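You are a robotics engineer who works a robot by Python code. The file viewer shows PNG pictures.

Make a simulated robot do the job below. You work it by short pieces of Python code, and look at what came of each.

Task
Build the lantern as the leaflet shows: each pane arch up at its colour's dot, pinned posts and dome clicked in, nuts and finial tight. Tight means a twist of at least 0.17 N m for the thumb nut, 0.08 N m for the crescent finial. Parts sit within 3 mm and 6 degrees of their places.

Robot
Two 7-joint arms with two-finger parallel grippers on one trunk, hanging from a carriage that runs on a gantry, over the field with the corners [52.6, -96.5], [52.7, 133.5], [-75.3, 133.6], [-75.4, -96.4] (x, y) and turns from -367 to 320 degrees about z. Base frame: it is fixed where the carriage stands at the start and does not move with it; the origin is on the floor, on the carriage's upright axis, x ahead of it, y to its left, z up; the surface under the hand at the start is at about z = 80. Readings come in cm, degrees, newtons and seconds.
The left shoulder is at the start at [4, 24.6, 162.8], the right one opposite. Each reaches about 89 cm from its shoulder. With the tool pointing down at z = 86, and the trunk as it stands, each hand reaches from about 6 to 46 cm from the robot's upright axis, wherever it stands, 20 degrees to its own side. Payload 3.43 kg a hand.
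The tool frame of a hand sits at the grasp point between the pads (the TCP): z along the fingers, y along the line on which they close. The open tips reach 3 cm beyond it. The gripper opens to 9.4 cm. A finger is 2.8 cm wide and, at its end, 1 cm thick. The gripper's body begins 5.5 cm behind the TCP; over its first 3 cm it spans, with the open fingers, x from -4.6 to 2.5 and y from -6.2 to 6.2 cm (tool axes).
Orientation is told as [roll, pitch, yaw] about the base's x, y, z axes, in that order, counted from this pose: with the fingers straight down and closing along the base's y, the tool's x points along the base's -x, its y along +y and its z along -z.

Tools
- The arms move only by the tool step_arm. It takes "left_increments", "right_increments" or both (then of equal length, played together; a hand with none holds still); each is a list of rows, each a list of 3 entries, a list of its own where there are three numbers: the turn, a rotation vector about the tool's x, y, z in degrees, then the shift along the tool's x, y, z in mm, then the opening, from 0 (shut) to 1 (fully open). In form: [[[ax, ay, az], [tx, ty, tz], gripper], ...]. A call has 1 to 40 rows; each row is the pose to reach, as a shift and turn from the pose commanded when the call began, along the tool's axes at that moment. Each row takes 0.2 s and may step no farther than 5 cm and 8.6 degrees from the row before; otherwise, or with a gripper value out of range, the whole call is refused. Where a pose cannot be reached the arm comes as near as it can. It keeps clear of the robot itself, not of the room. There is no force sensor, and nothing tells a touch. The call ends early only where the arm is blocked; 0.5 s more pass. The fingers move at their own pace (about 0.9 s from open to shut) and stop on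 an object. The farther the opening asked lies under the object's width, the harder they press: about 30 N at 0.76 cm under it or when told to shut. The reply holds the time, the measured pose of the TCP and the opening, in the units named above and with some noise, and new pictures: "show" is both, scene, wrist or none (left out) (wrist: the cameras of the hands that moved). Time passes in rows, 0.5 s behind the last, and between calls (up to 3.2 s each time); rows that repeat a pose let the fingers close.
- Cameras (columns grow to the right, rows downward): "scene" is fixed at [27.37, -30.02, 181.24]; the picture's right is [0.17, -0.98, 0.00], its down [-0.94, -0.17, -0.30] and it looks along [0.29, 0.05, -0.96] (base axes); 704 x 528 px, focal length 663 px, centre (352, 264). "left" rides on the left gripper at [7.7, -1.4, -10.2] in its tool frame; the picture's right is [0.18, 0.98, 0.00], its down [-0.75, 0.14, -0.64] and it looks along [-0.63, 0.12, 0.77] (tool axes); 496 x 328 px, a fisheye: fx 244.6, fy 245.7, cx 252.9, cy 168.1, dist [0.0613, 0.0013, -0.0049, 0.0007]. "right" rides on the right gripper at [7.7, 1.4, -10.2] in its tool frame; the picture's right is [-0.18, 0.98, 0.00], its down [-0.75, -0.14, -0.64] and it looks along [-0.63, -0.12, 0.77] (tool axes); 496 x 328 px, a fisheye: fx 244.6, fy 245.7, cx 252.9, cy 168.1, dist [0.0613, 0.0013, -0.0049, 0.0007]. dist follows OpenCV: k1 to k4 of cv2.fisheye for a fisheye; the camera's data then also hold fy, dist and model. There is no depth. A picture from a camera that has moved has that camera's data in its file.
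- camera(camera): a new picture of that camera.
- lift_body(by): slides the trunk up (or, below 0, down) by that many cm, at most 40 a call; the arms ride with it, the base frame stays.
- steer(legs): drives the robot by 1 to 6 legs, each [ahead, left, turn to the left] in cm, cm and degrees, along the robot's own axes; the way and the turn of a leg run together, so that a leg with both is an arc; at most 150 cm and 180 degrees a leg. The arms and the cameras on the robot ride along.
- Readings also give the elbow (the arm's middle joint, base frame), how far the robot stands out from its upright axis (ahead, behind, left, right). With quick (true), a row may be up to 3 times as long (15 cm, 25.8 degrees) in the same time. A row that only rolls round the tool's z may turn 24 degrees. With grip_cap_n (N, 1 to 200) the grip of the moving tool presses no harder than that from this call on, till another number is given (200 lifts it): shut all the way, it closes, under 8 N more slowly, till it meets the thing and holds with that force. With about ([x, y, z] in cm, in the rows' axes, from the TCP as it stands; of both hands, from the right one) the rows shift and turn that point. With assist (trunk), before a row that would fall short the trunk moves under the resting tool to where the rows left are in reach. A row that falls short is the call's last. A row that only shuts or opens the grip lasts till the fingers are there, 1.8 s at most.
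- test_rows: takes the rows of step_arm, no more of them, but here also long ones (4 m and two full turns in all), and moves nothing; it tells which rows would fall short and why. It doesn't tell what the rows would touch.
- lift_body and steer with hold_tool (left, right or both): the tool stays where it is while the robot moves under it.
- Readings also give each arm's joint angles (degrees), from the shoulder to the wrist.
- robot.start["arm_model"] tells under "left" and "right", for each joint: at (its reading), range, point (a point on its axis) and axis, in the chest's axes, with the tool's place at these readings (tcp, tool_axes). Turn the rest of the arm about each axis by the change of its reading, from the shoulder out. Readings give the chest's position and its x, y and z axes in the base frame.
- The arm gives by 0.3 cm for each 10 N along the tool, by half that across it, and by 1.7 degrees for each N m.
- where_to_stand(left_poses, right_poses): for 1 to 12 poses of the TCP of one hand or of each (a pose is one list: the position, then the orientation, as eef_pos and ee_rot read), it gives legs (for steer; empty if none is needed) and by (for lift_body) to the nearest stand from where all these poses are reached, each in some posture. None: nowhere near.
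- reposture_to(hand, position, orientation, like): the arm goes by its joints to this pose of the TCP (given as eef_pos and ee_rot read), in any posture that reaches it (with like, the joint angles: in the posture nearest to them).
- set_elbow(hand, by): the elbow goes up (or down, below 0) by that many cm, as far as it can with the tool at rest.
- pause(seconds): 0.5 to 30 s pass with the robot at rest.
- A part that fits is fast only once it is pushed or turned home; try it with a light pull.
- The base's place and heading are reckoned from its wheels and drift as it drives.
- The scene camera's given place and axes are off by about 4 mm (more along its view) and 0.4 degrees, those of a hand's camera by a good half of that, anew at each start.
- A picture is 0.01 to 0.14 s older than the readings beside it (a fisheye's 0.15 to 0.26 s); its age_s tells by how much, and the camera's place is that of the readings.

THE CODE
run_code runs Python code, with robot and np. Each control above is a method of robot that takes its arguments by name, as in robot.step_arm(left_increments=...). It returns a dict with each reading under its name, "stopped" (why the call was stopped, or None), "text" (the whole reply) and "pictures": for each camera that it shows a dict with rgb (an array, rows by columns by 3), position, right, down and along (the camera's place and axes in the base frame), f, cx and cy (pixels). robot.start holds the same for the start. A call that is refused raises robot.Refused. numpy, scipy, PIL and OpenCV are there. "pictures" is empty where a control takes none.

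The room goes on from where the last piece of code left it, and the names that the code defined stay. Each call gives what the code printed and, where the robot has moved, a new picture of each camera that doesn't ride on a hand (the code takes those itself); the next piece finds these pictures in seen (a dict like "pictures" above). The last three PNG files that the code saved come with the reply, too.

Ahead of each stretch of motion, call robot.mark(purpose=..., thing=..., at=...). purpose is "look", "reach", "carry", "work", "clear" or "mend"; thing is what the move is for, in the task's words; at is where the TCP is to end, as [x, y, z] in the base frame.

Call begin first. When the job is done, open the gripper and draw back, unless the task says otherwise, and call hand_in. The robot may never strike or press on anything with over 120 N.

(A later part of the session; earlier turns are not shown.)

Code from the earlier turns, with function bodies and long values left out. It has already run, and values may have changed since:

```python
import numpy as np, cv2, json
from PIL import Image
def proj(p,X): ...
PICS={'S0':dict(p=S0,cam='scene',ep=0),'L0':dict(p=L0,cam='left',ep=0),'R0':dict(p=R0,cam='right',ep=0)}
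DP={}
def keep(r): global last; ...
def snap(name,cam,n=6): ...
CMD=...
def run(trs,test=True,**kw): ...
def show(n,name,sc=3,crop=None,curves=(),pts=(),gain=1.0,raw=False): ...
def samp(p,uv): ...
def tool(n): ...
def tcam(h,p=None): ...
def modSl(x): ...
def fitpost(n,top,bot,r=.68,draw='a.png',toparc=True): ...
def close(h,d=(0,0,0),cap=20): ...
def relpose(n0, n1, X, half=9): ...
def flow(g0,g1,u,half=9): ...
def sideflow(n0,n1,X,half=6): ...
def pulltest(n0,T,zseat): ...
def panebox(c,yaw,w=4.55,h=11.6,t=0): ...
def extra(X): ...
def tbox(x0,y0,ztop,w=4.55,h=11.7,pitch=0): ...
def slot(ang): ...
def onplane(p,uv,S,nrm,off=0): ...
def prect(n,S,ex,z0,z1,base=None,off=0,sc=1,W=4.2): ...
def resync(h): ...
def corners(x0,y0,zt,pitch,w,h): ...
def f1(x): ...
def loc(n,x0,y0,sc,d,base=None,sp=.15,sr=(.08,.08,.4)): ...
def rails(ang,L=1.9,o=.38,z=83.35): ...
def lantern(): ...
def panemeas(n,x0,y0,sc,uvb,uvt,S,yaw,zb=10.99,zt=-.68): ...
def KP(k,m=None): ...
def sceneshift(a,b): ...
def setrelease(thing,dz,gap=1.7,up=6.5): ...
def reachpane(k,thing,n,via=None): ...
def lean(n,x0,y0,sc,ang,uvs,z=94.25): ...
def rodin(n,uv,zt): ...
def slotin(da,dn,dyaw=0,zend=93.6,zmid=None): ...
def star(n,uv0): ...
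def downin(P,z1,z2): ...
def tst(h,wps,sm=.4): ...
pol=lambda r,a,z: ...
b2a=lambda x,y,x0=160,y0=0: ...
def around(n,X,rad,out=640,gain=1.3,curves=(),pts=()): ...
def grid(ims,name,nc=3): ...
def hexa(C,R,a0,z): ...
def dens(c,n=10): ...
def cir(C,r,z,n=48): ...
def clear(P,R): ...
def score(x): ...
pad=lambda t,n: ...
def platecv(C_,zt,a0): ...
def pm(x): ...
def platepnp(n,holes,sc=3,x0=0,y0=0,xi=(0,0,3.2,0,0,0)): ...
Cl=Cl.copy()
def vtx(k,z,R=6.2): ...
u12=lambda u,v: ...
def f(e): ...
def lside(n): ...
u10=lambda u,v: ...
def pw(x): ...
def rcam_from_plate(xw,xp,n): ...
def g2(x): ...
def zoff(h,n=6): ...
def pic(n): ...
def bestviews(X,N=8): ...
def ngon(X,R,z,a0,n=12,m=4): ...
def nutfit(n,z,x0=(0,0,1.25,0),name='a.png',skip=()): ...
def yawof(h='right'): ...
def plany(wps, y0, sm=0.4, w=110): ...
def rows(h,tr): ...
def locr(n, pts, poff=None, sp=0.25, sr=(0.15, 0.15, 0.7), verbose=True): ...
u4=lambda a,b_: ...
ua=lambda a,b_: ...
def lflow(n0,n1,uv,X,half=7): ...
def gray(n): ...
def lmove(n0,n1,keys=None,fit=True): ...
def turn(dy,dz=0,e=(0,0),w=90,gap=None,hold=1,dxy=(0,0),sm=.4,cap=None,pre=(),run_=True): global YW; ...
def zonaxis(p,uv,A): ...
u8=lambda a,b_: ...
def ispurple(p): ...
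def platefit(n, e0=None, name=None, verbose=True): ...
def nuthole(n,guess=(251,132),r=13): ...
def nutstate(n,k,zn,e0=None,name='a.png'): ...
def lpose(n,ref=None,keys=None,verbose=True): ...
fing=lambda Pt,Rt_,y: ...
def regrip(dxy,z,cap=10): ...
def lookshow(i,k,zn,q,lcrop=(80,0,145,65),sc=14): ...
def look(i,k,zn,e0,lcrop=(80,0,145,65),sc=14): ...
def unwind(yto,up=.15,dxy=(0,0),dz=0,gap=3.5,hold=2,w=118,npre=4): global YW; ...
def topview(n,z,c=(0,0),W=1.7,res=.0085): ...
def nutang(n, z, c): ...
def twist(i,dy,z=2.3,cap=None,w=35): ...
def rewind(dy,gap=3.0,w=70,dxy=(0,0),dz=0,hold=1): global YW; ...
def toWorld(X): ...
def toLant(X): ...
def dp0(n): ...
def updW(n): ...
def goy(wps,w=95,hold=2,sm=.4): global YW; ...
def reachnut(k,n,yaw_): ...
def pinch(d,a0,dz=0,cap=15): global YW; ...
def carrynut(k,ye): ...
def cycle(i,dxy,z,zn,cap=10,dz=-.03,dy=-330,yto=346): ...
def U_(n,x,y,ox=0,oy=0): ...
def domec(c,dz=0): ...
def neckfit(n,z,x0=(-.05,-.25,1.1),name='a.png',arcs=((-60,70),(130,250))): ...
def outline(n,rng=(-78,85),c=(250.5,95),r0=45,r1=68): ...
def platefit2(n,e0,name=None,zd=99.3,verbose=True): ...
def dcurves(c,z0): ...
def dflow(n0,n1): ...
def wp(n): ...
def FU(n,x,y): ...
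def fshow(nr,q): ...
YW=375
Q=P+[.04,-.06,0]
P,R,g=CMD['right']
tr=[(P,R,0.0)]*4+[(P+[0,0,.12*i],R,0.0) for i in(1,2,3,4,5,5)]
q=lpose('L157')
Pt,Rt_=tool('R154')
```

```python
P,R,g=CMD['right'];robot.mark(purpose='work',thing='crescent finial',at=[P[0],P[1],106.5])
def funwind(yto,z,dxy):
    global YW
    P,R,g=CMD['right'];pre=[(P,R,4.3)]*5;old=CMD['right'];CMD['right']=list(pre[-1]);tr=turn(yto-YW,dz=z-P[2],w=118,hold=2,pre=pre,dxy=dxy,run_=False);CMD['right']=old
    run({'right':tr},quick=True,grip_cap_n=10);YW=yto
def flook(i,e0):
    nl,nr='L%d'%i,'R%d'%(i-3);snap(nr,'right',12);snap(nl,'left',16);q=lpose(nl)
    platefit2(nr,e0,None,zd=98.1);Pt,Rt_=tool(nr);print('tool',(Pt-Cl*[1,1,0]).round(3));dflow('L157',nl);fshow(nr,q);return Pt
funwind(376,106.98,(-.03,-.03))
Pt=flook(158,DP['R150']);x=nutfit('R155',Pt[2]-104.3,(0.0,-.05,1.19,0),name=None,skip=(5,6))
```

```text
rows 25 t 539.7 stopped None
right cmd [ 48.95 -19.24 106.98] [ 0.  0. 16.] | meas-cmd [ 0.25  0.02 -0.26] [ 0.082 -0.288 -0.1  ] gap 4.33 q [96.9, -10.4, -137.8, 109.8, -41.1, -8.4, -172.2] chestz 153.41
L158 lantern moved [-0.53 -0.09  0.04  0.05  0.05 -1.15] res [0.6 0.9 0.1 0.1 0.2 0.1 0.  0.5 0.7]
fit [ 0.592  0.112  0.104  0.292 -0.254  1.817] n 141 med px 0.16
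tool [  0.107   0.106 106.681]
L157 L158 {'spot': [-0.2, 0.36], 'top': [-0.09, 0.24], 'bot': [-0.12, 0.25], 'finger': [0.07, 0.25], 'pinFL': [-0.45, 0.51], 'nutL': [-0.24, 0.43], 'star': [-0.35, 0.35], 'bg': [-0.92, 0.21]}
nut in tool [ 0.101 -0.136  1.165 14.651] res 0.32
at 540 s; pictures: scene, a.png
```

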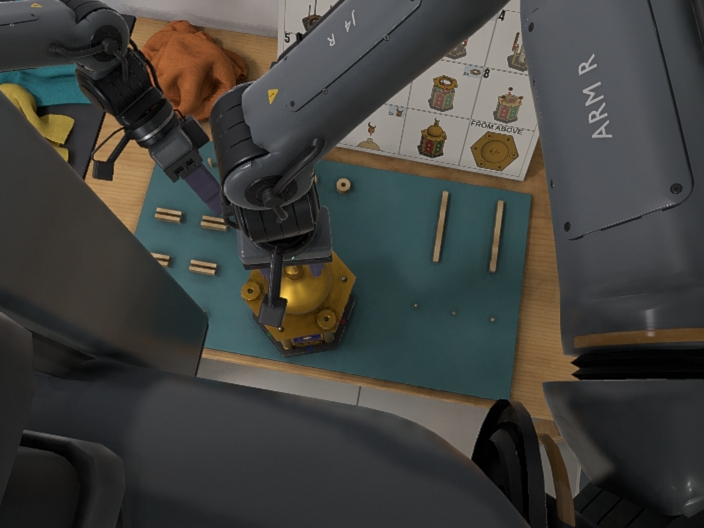

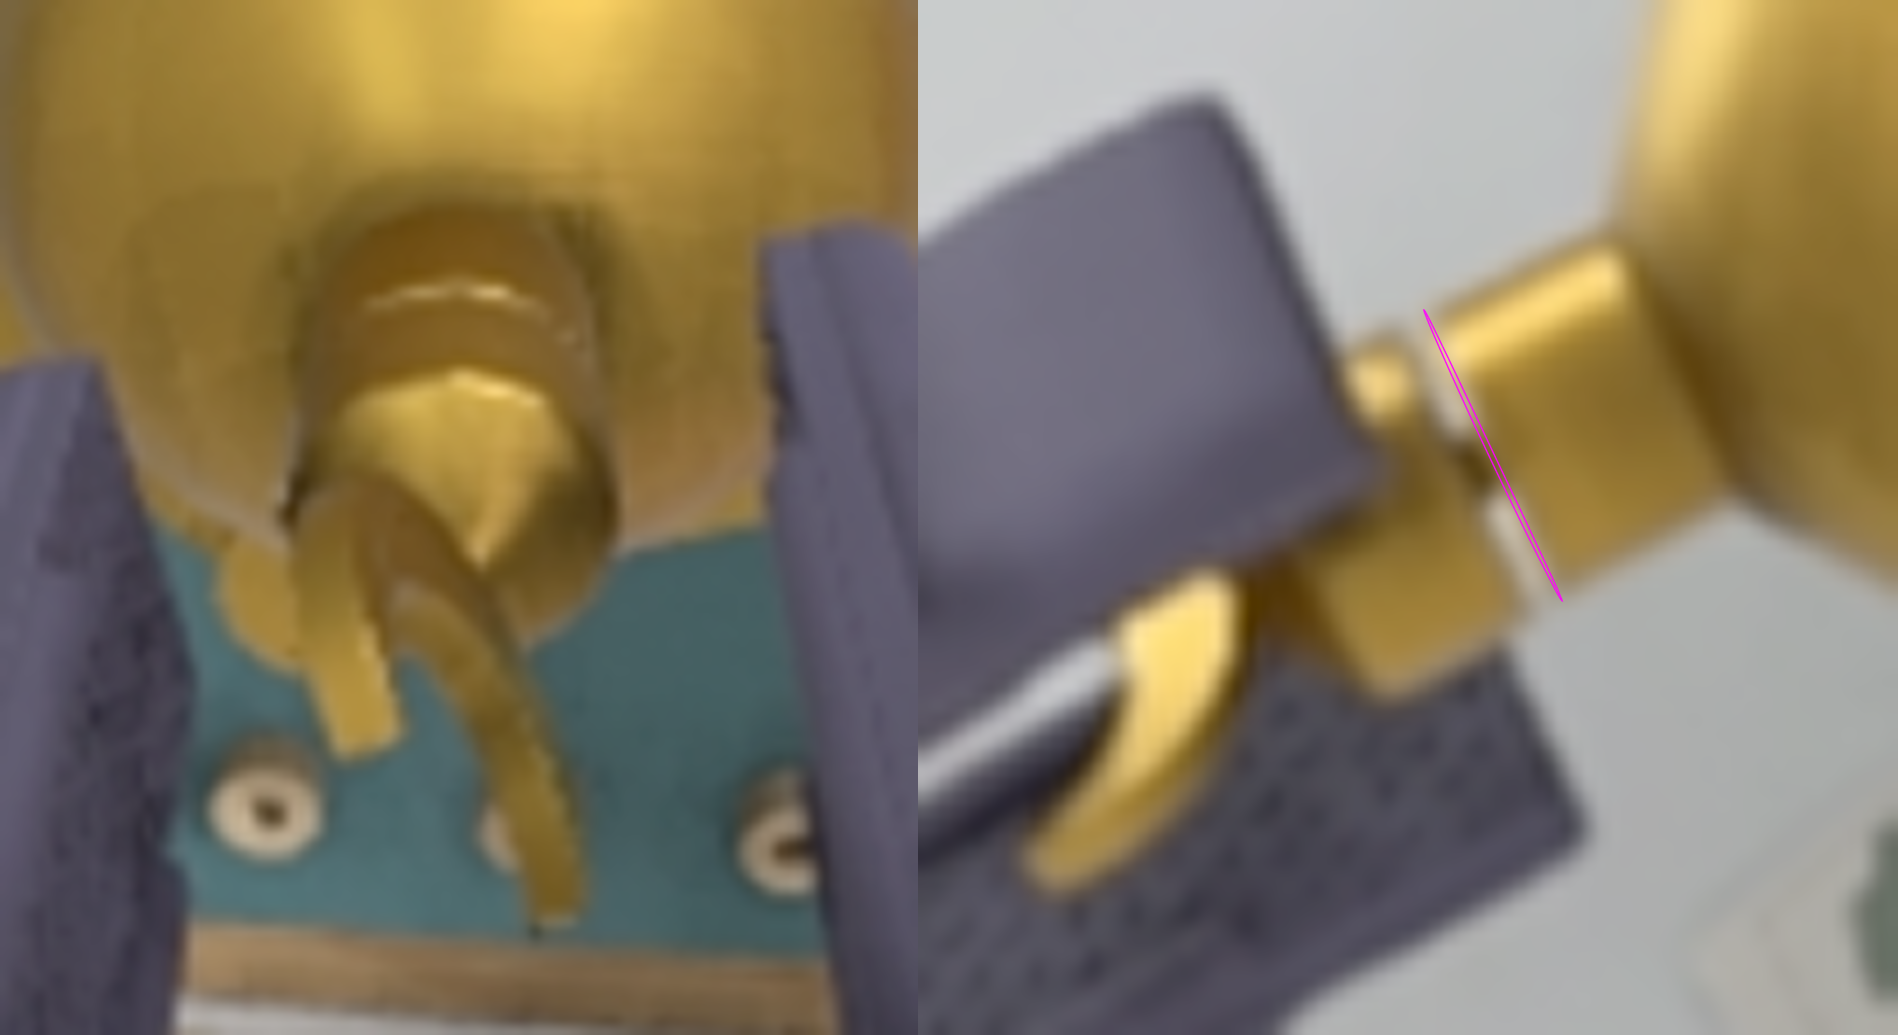

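```python
def slit(nl,q):
    # width of the light slit between knob and neck, from the blue channel along the axis
    zs=np.arange(102.6,104.0,.01);u=np.array([.95,-.31,0]);out=[]
    for s in(.6,.7,.8,.9):
        X=Cl*[1,1,0]+u*s+zs[:,None]*[0,0,1];v=samp(q,proj(q,X)[None])[0].astype(float);lin=(v[:,2]/255)**2.2
        bg=((samp(q,proj(q,(Cl*[1,1,0]+u*1.7+[0,0,102.9])[None])[None])[0,0,2])/255)**2.2;base=np.interp(zs,[zs[0],zs[-1]],[lin[:12].mean(),lin[-25:].mean()]);w=(lin-base)/(bg-base)
        out.append((np.clip(w,0,None).sum()*.01,(np.clip(w,0,None)*zs).sum()/np.clip(w,0,None).sum()))
    return np.round(np.mean(out,0),3)
for n in('L153','L157','L158'): print(n,slit(n,lpose(n,verbose=False)))
P,R,g=CMD['right'];P2=P+[-.07,-.07,-.08]
run({'right':[(P2,R,2.7)]*2+[(P2,R,0.0)]},test=False,grip_cap_n=2.5)
assert last['right_finger_gap']<2.36
turn(-358,dz=-.27,w=85,hold=2,dxy=(0,.1))
Pt=flook(159,DP['R154']);print(slit('L159',lpose('L159',verbose=False)))
```

```text
L153 [  0.214 103.312]
L157 [  0.148 103.267]
L158 [  0.159 103.255]
rows 3 t 542.6 stopped None
right cmd [ 48.88 -19.31 106.9 ] [ 0.  0. 16.] | meas-cmd [ 0.31  0.1  -0.18] [ 0.055 -0.192 -0.2  ] gap 2.16 q [96.9, -10.4, -137.8, 109.8, -41.1, -8.4, -172.2] chestz 153.41
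rows 26 t 547.9 stopped None
right cmd [ 48.88 -19.21 106.63] [ 0.  0. 18.] | meas-cmd [ 0.26  0.01 -0.09] [-0.194 -0.377 -0.501] gap 2.21 q [69.3, 7.9, -108.0, 105.0, -75.4, -25.5, 169.9] chestz 153.41
L159 lantern moved [-0.58 -0.04  0.04  0.03  0.04 -1.19] res [0.3 0.6 0.2 0.  0.3 0.1 0.  2.3 0.6]
fit [ 0.549 -0.001 -0.127  0.358 -0.284  2.112] n 140 med px 0.15
tool [  0.064   0.046 106.398]
L157 L159 {'spot': [-0.21, -0.28], 'top': [-0.27, -0.3], 'bot': [-0.14, -0.11], 'finger': [-0.4, -0.41], 'pinFL': [-0.49, -0.27], 'nutL': [-0.21, 0.01], 'star': [-0.37, -0.32], 'bg': [-0.5, -0.64]}
[  0.03  103.221]
at 548 s; pictures: scene, a.png
```

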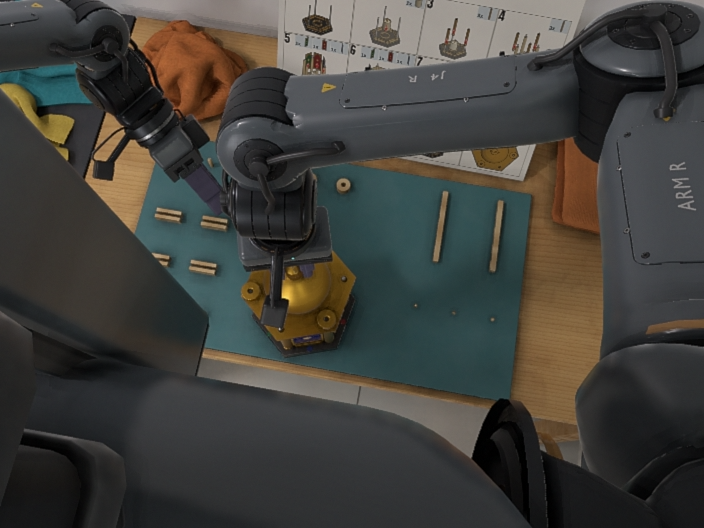

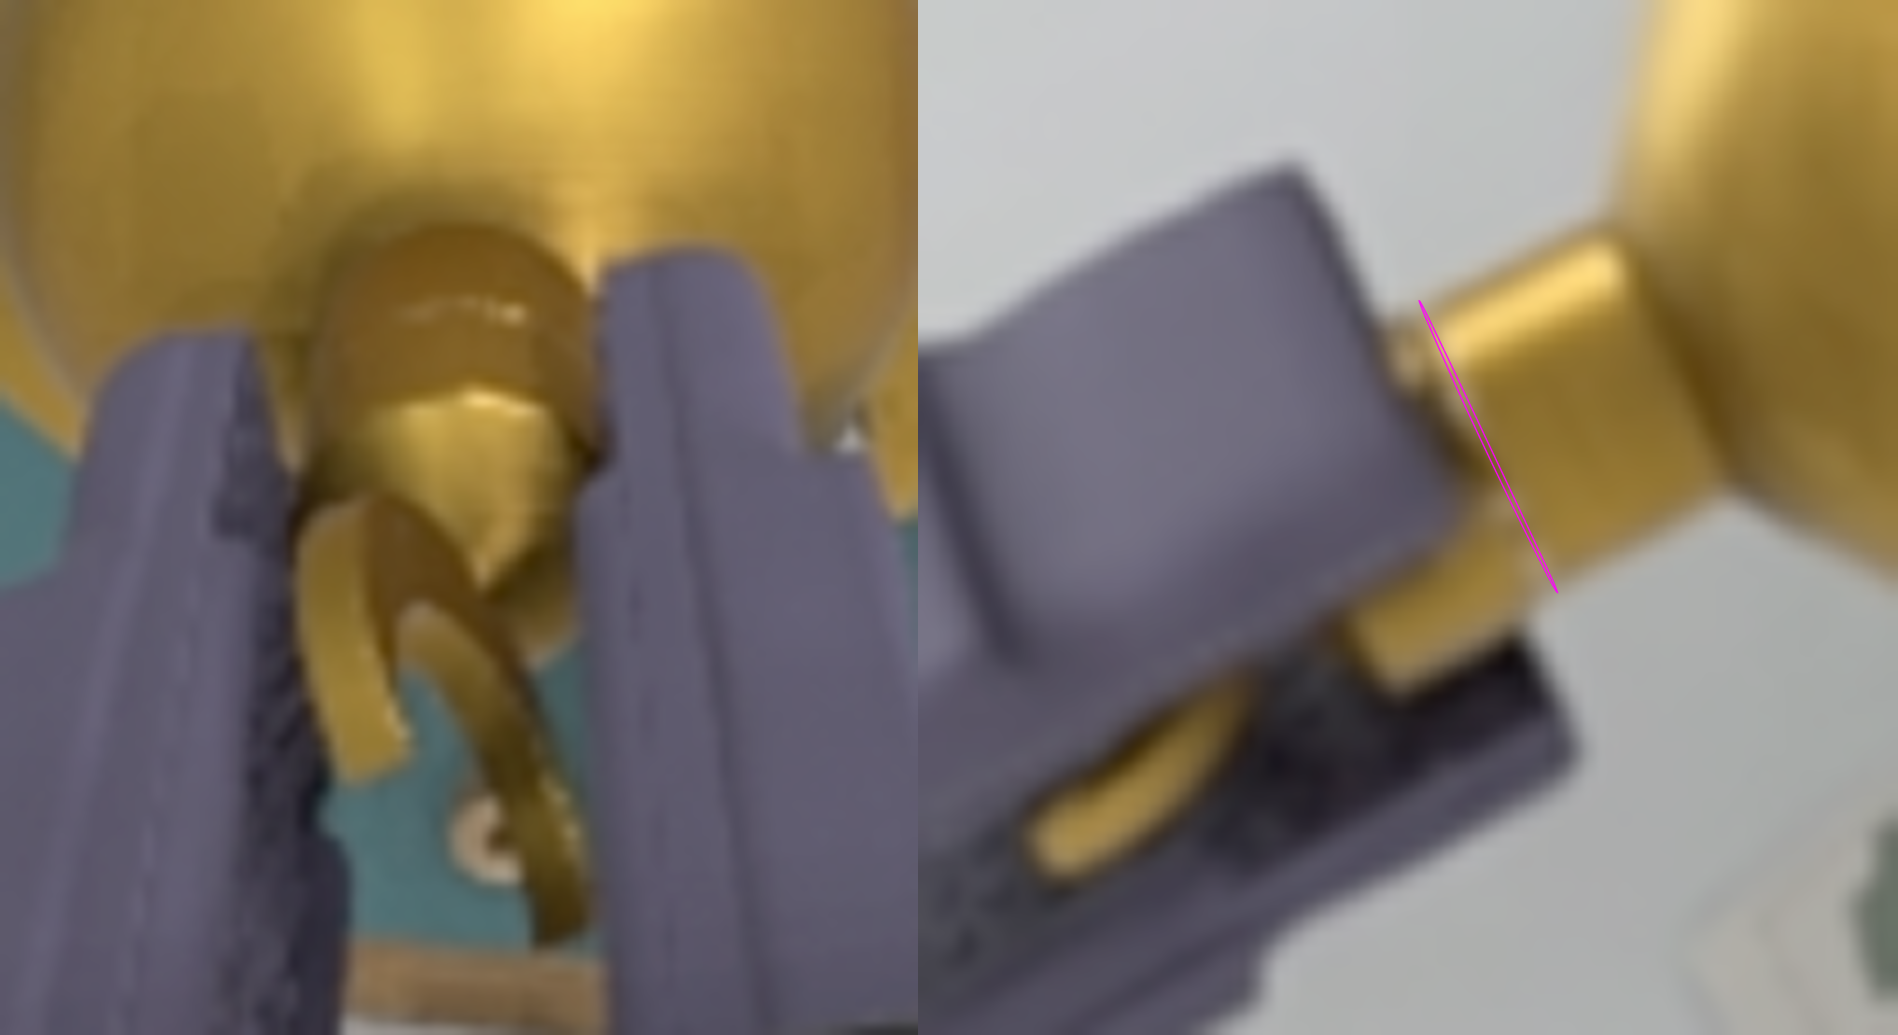

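```python
funwind(240,106.9,(0,-.05))
Pt=flook(160,dp0('R157') if 'R157' in PICS else np.r_[DP['R154'][:2]+[-.1,.4],0,0,0,1.9]);print(slit('L160',lpose('L160',verbose=False)))
x=nutfit('R157',Pt[2]-104.17,(0.0,-.05,1.19,0),name='b.png',skip=(5,6))
```

```text
rows 19 t 552.4 stopped None
right cmd [ 48.88 -19.26 106.9 ] [   0.    0. -120.] | meas-cmd [ 0.17  0.1  -0.1 ] [-0.013 -0.223 -0.   ] gap 4.32 q [90.2, -4.1, -130.4, 108.8, -51.2, -12.1, -41.2] chestz 153.36
L160 lantern moved [-0.47 -0.07  0.05  0.04 -0.01 -1.11] res [0.3 0.6 0.2 0.1 0.2 0.1 0.  0.4 0.5]
fit [ 0.355  0.136 -0.064 -0.017  0.169  1.616] n 147 med px 0.15
tool [ -0.108  -0.131 106.577]
L157 L160 {'spot': [-0.2, 0.7], 'top': [0.1, 0.38], 'bot': [-0.07, 0.44], 'finger': [-28.45, 13.06], 'pinFL': [-0.25, 0.77], 'nutL': [-0.24, 0.98], 'star': [-0.19, 0.63], 'bg': [-0.16, 0.82]}
[  0.039 103.203]
nut in tool [ 0.017  0.016  1.158 -5.679] res 0.28
b.png crop [180, 60] scale 10
at 552 s; pictures: scene, a.png, b.png
```

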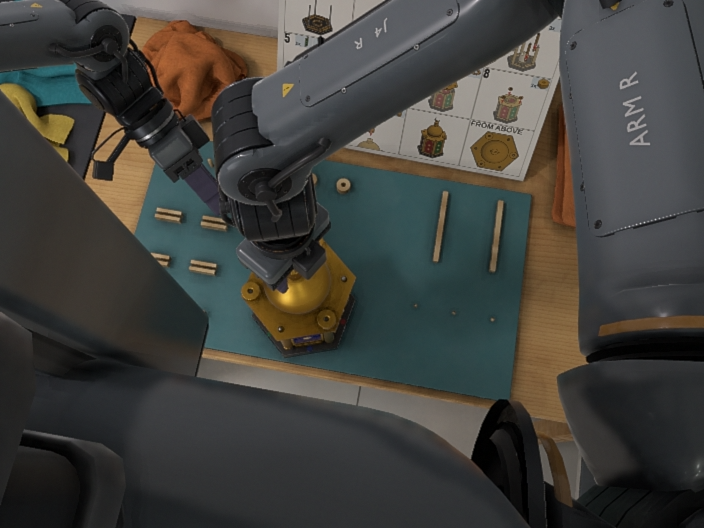

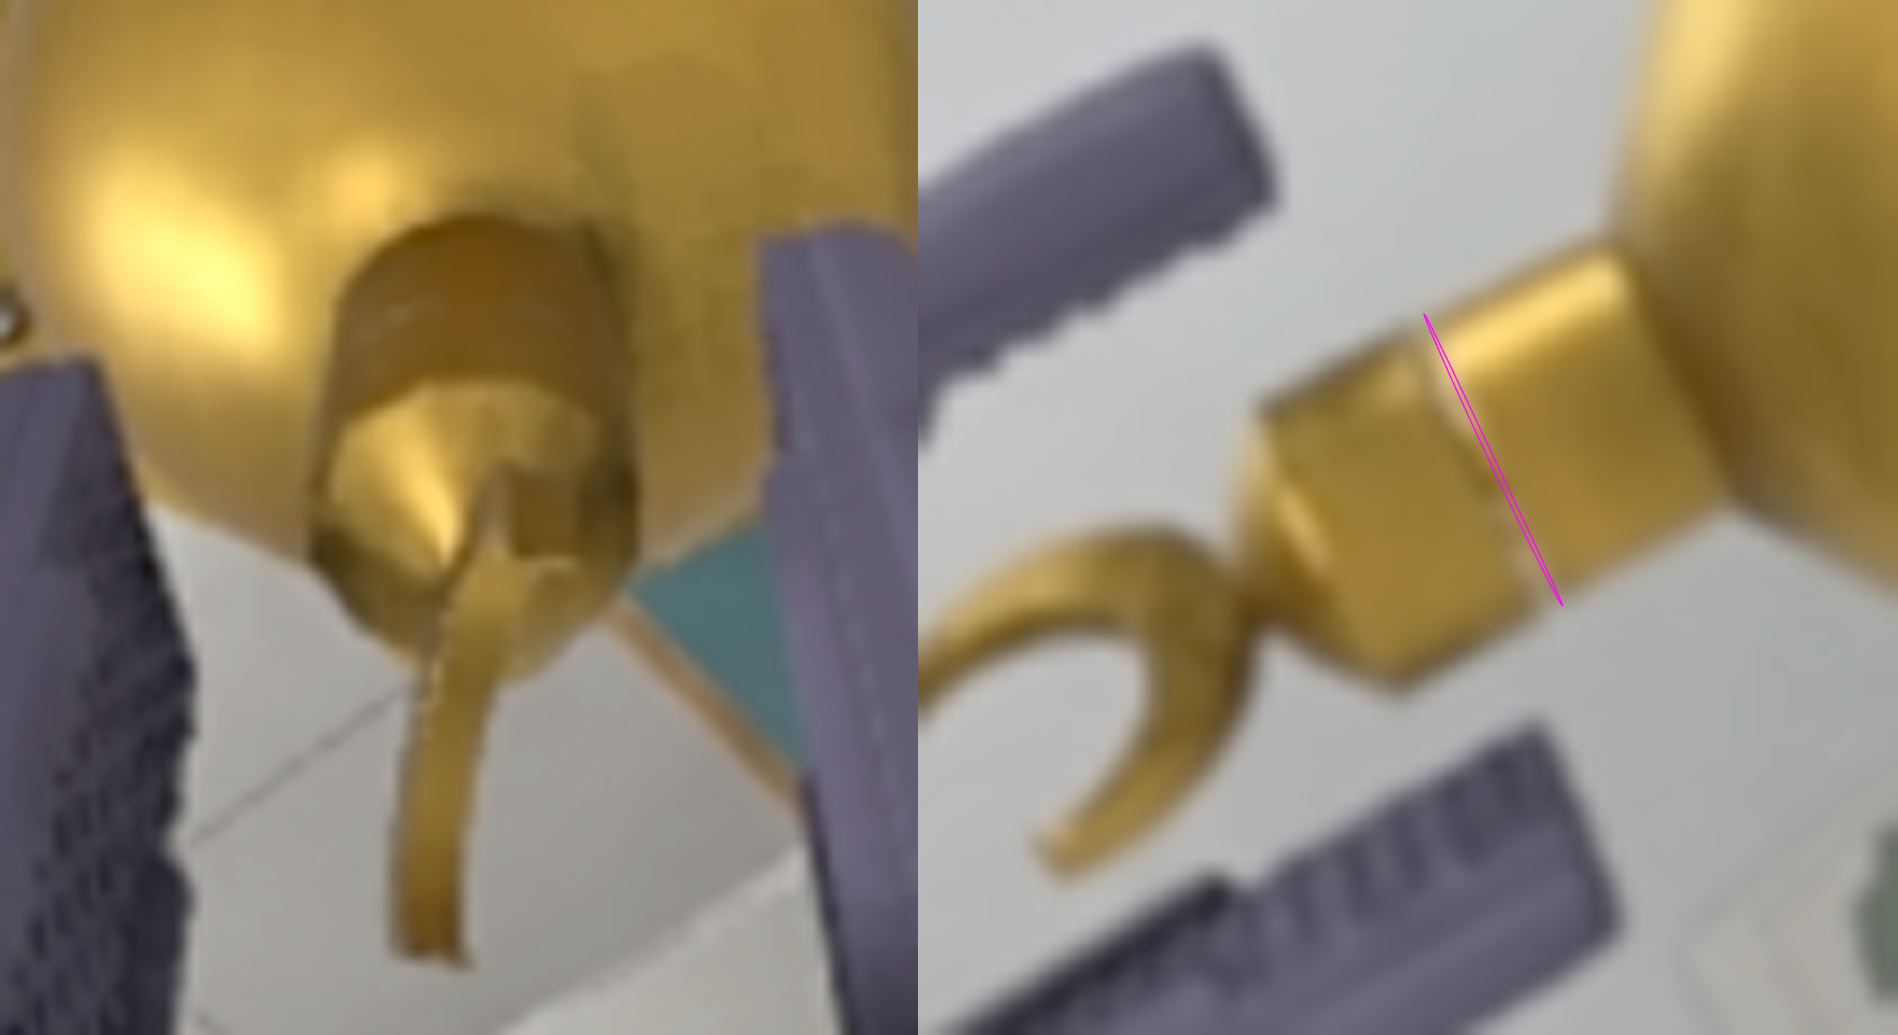

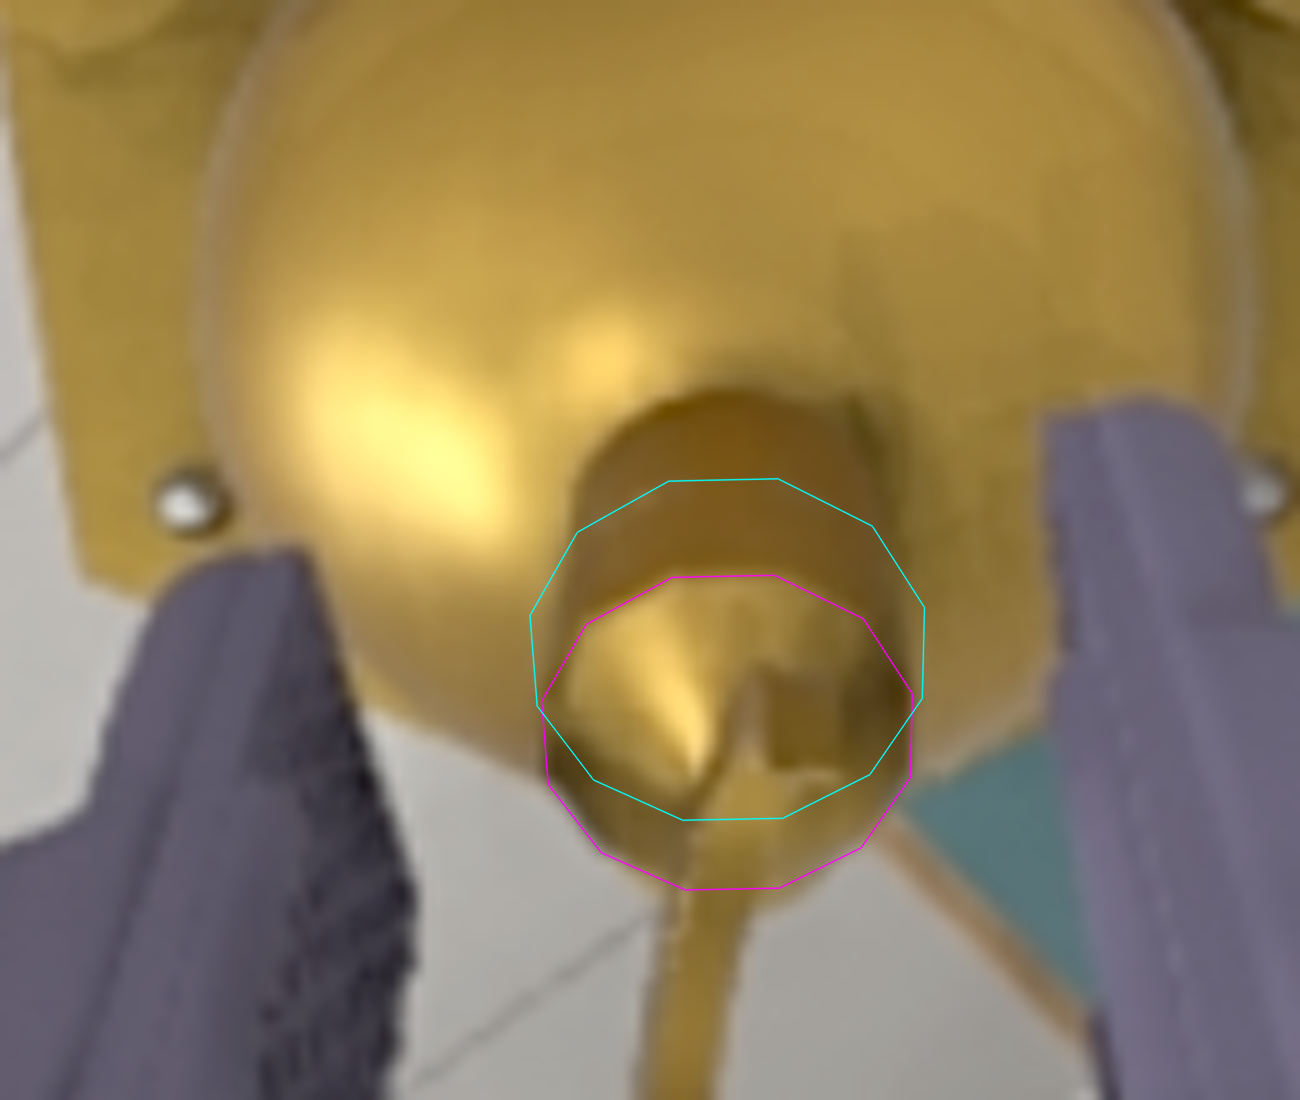

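```python
P,R,g=CMD['right'];P2=P+[.06,-.03,-.06]
run({'right':[(P2,R,2.7)]*2+[(P2,R,0.0)]},test=False,grip_cap_n=2.5)
assert last['right_finger_gap']<2.36
snap('R157b','right',8)
turn(-160,dz=-.18,w=75,hold=2,dxy=(0,.06))
Pt=flook(161,np.r_[DP['R154'][:2]+[.1,.3],-.1,0,0,1.9]);print(slit('L161',lpose('L161',verbose=False)))
a=[show(tcam('right',PICS[n]['p']),None,9,(205,90,295,190),gain=1.3) for n in('R157b','R158')];Image.fromarray(np.hstack(a)).save('b.png')
```

```text
rows 3 t 555.9 stopped None
right cmd [ 48.94 -19.29 106.84] [   0.    0. -120.] | meas-cmd [ 0.15  0.21 -0.27] [-0.063 -0.31  -0.   ] gap 2.25 q [90.2, -4.1, -130.5, 108.6, -51.1, -12.0, -41.3] chestz 153.36
rows 15 t 559.0 stopped None
right cmd [ 48.94 -19.23 106.66] [ 0.  0. 80.] | meas-cmd [ 0.19  0.06 -0.24] [-0.098  0.018 -0.4  ] gap 2.24 q [73.5, 6.3, -112.7, 105.4, -70.6, -22.2, 109.1] chestz 153.47
L161 lantern moved [-0.53 -0.05  0.06  0.05  0.04 -1.19] res [0.5 1.1 0.1 0.1 0.2 0.1 0.  0.6 0.8]
fit [ 0.679  0.471 -0.144 -0.079  0.068  1.957] n 159 med px 0.16
tool [ -0.044   0.234 106.383]
L157 L161 {'spot': [-0.22, 0.18], 'top': [-0.09, 0.06], 'bot': [-0.05, 0.15], 'finger': [-7.33, 6.1], 'pinFL': [-0.49, 0.39], 'nutL': [-0.32, 0.44], 'star': [-0.32, 0.17], 'bg': [-0.56, 0.16]}
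[  0.002 103.089]
at 559 s; pictures: scene, a.png, b.png
```

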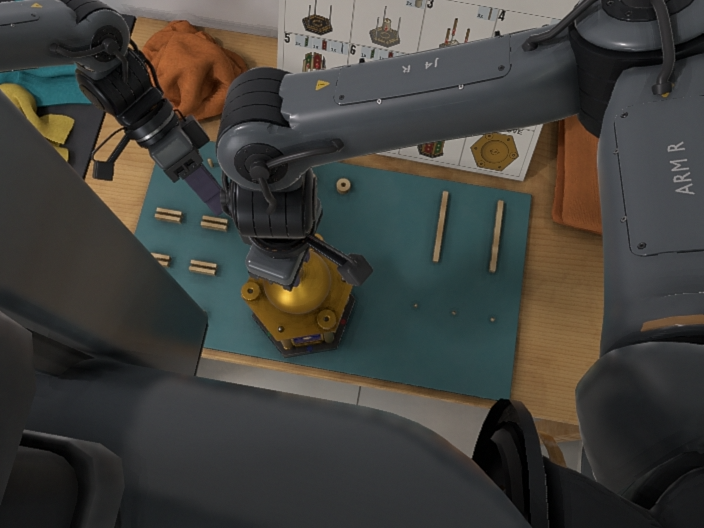

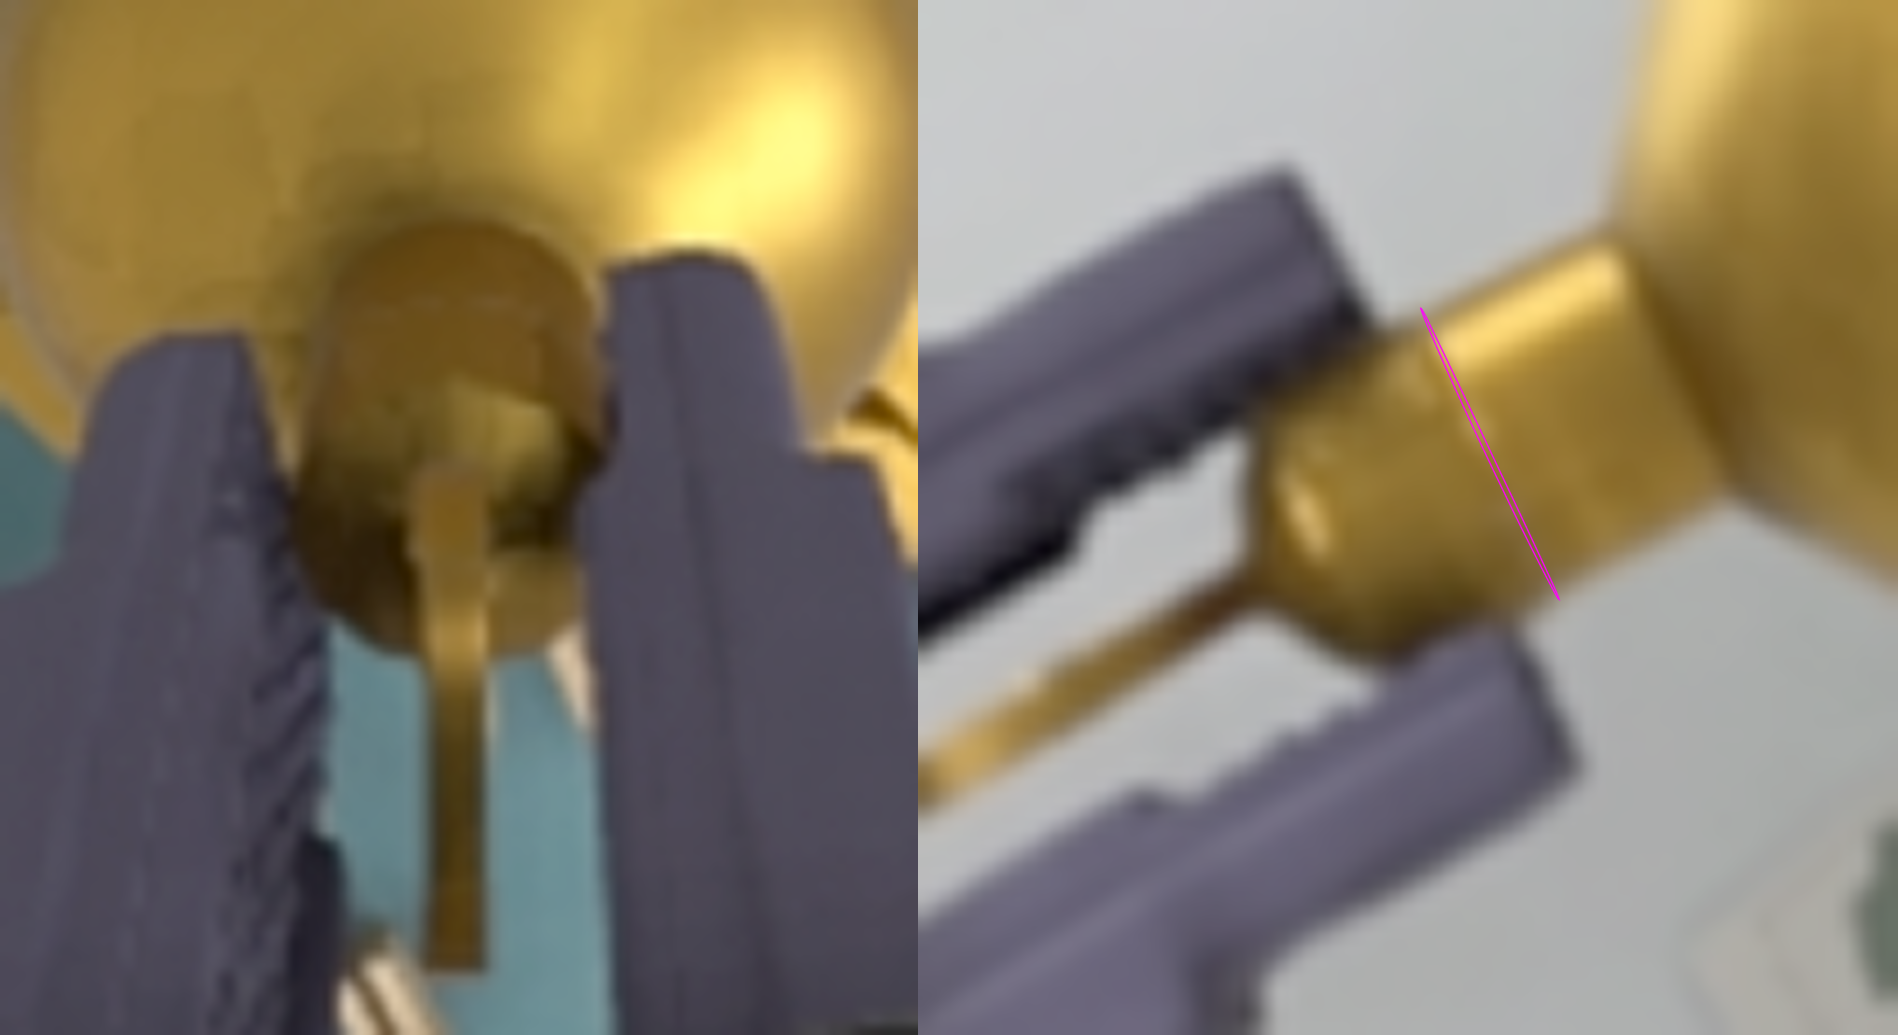

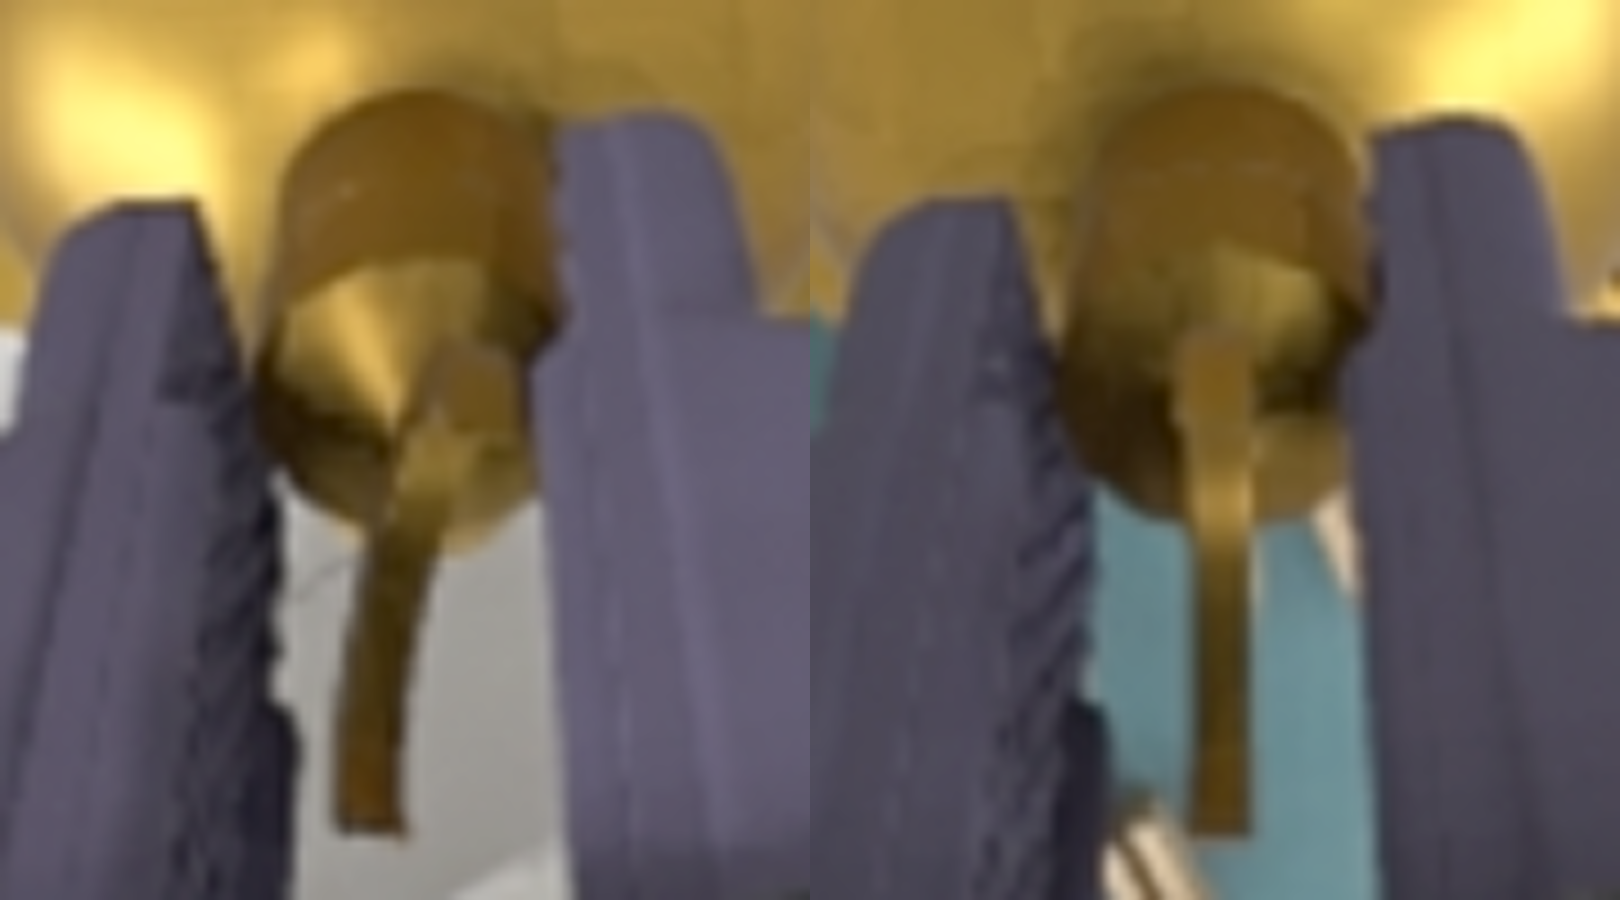

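```python
def ftwist(i,dy,dz=0,cap=None):
    P,R,g=CMD['right'];pre=[(P+[0,0,dz*k/2],R,g) for k in(1,2)] if cap else []
    if pre: CMD['right']=list(pre[-1])
    tr=turn(dy,w=35,hold=2,pre=pre,run_=False);CMD['right']=[P,R,g]
    global YW
    run({'right':tr},quick=True,**({'grip_cap_n':cap} if cap else {}));YW+=dy
    nl,nr='L%d'%i,'R%d'%(i-3);snap(nr,'right',12);snap(nl,'left',16);q=lpose(nl);dflow('L157',nl);fshow(nr,q)
ftwist(162,-30,dz=-.17,cap=7)
```

```text
rows 11 t 561.3 stopped None
right cmd [ 48.94 -19.23 106.49] [ 0.  0. 50.] | meas-cmd [ 0.26  0.   -0.06] [-0.193 -0.229 -0.3  ] gap 2.23 q [72.7, 6.4, -112.0, 105.1, -71.3, -22.9, 138.7] chestz 153.42
L162 lantern moved [-0.56 -0.01  0.04  0.03  0.03 -1.31] res [0.7 0.7 0.2 0.1 0.2 0.2 0.  2.2 0.4]
L157 L162 {'spot': [-0.14, -0.26], 'top': [-0.18, -0.26], 'bot': [-0.04, -0.09], 'finger': [-0.36, -0.21], 'pinFL': [-0.24, -0.13], 'nutL': [-0.08, -0.03], 'star': [-0.14, -0.3], 'bg': [-0.11, -0.3]}
at 561 s; pictures: scene, a.png
```

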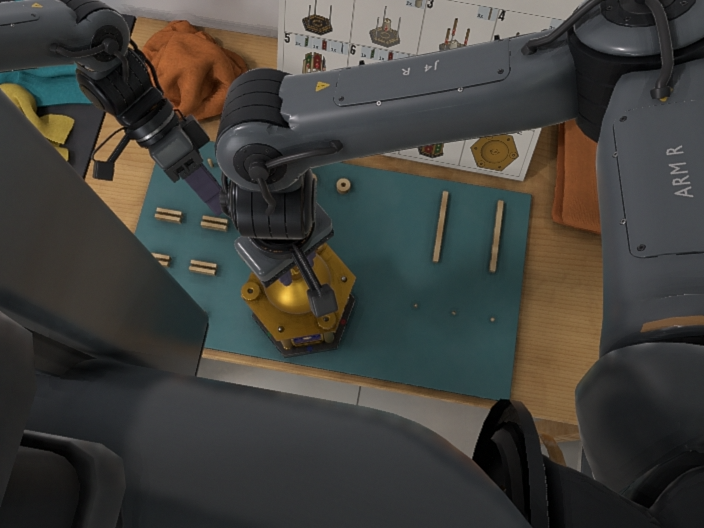

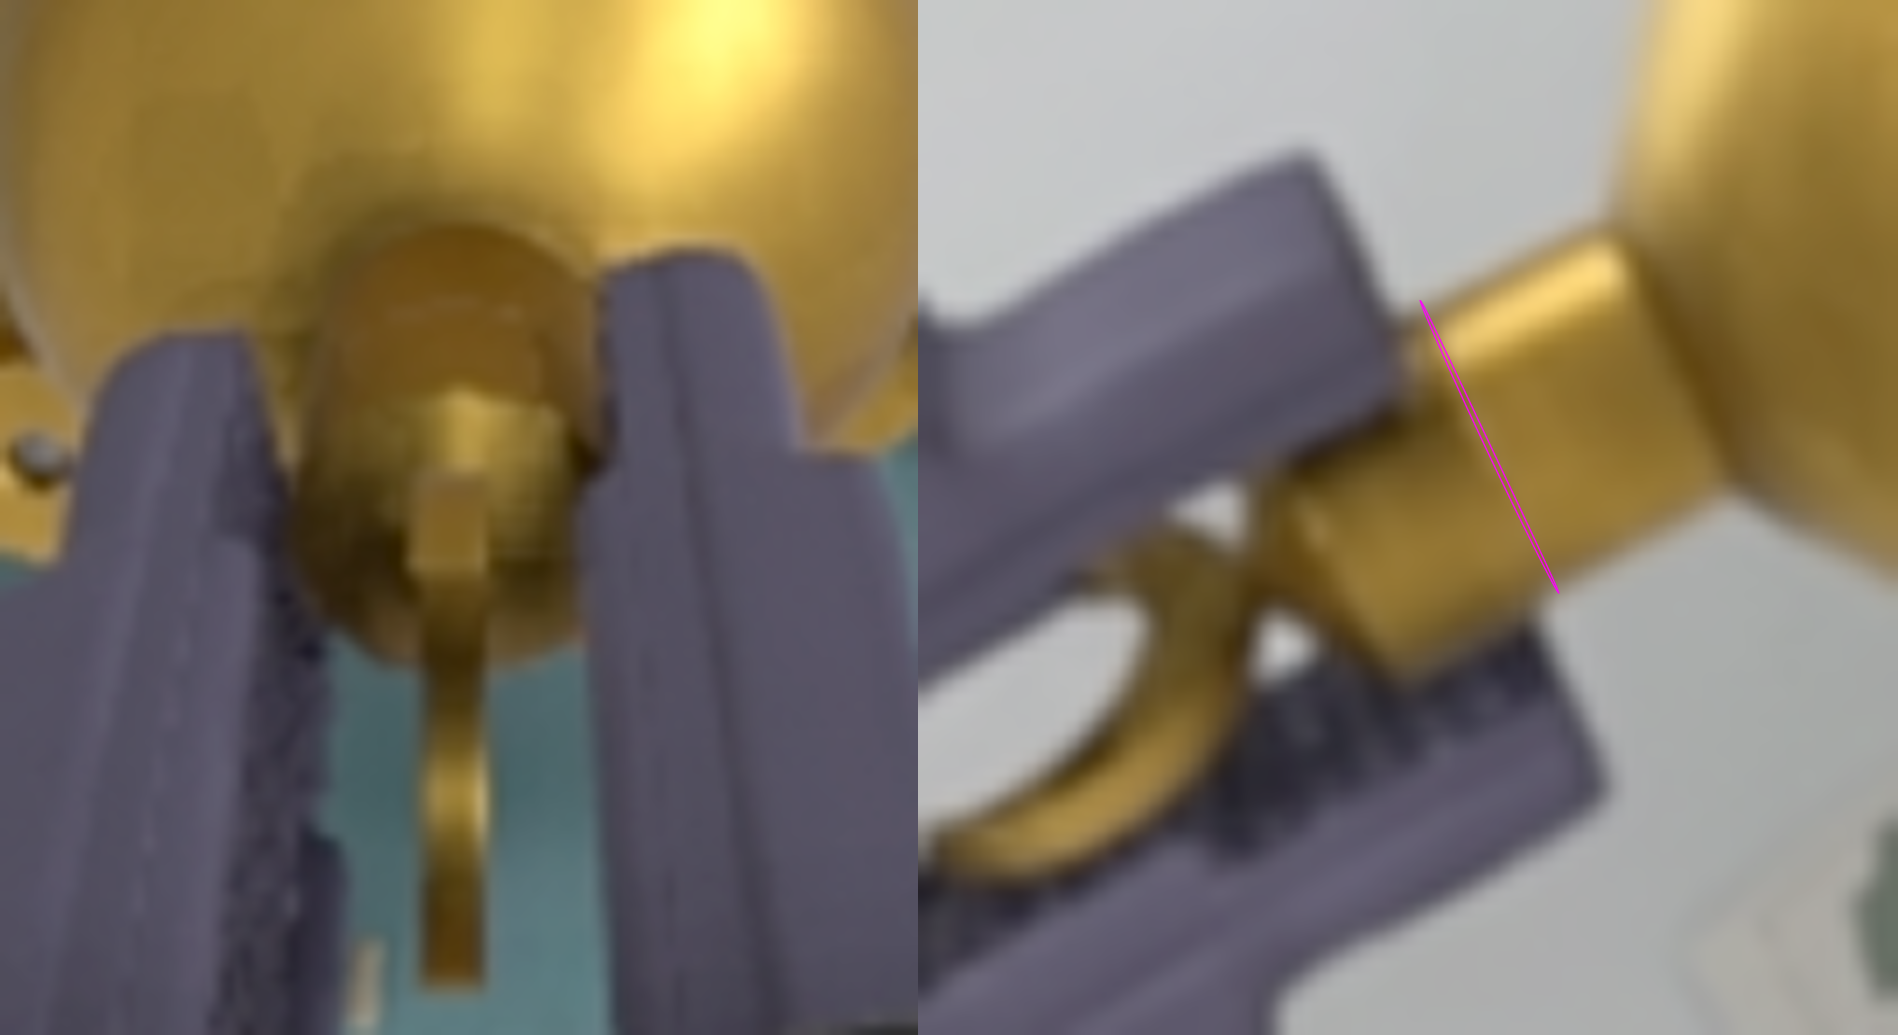

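```python
ftwist(163,-32)
```

```text
rows 9 t 563.2 stopped None
right cmd [ 48.94 -19.23 106.49] [ 0.  0. 18.] | meas-cmd [ 0.19 -0.09 -0.15] [ 0.031 -0.095  0.   ] gap 2.29 q [69.1, 8.0, -108.3, 104.4, -74.5, -25.4, 168.4] chestz 153.59
L163 lantern moved [-0.56 -0.06  0.03  0.    0.04 -1.19] res [0.3 0.9 0.2 0.  0.1 0.1 0.1 3.2 0.3]
L157 L163 {'spot': [-0.15, -0.05], 'top': [-0.05, -0.12], 'bot': [-0.01, -0.03], 'finger': [-0.37, -0.38], 'pinFL': [-0.22, -0.09], 'nutL': [-0.11, 0.13], 'star': [-0.23, -0.08], 'bg': [-0.4, -0.11]}
at 563 s; pictures: scene, a.png
```

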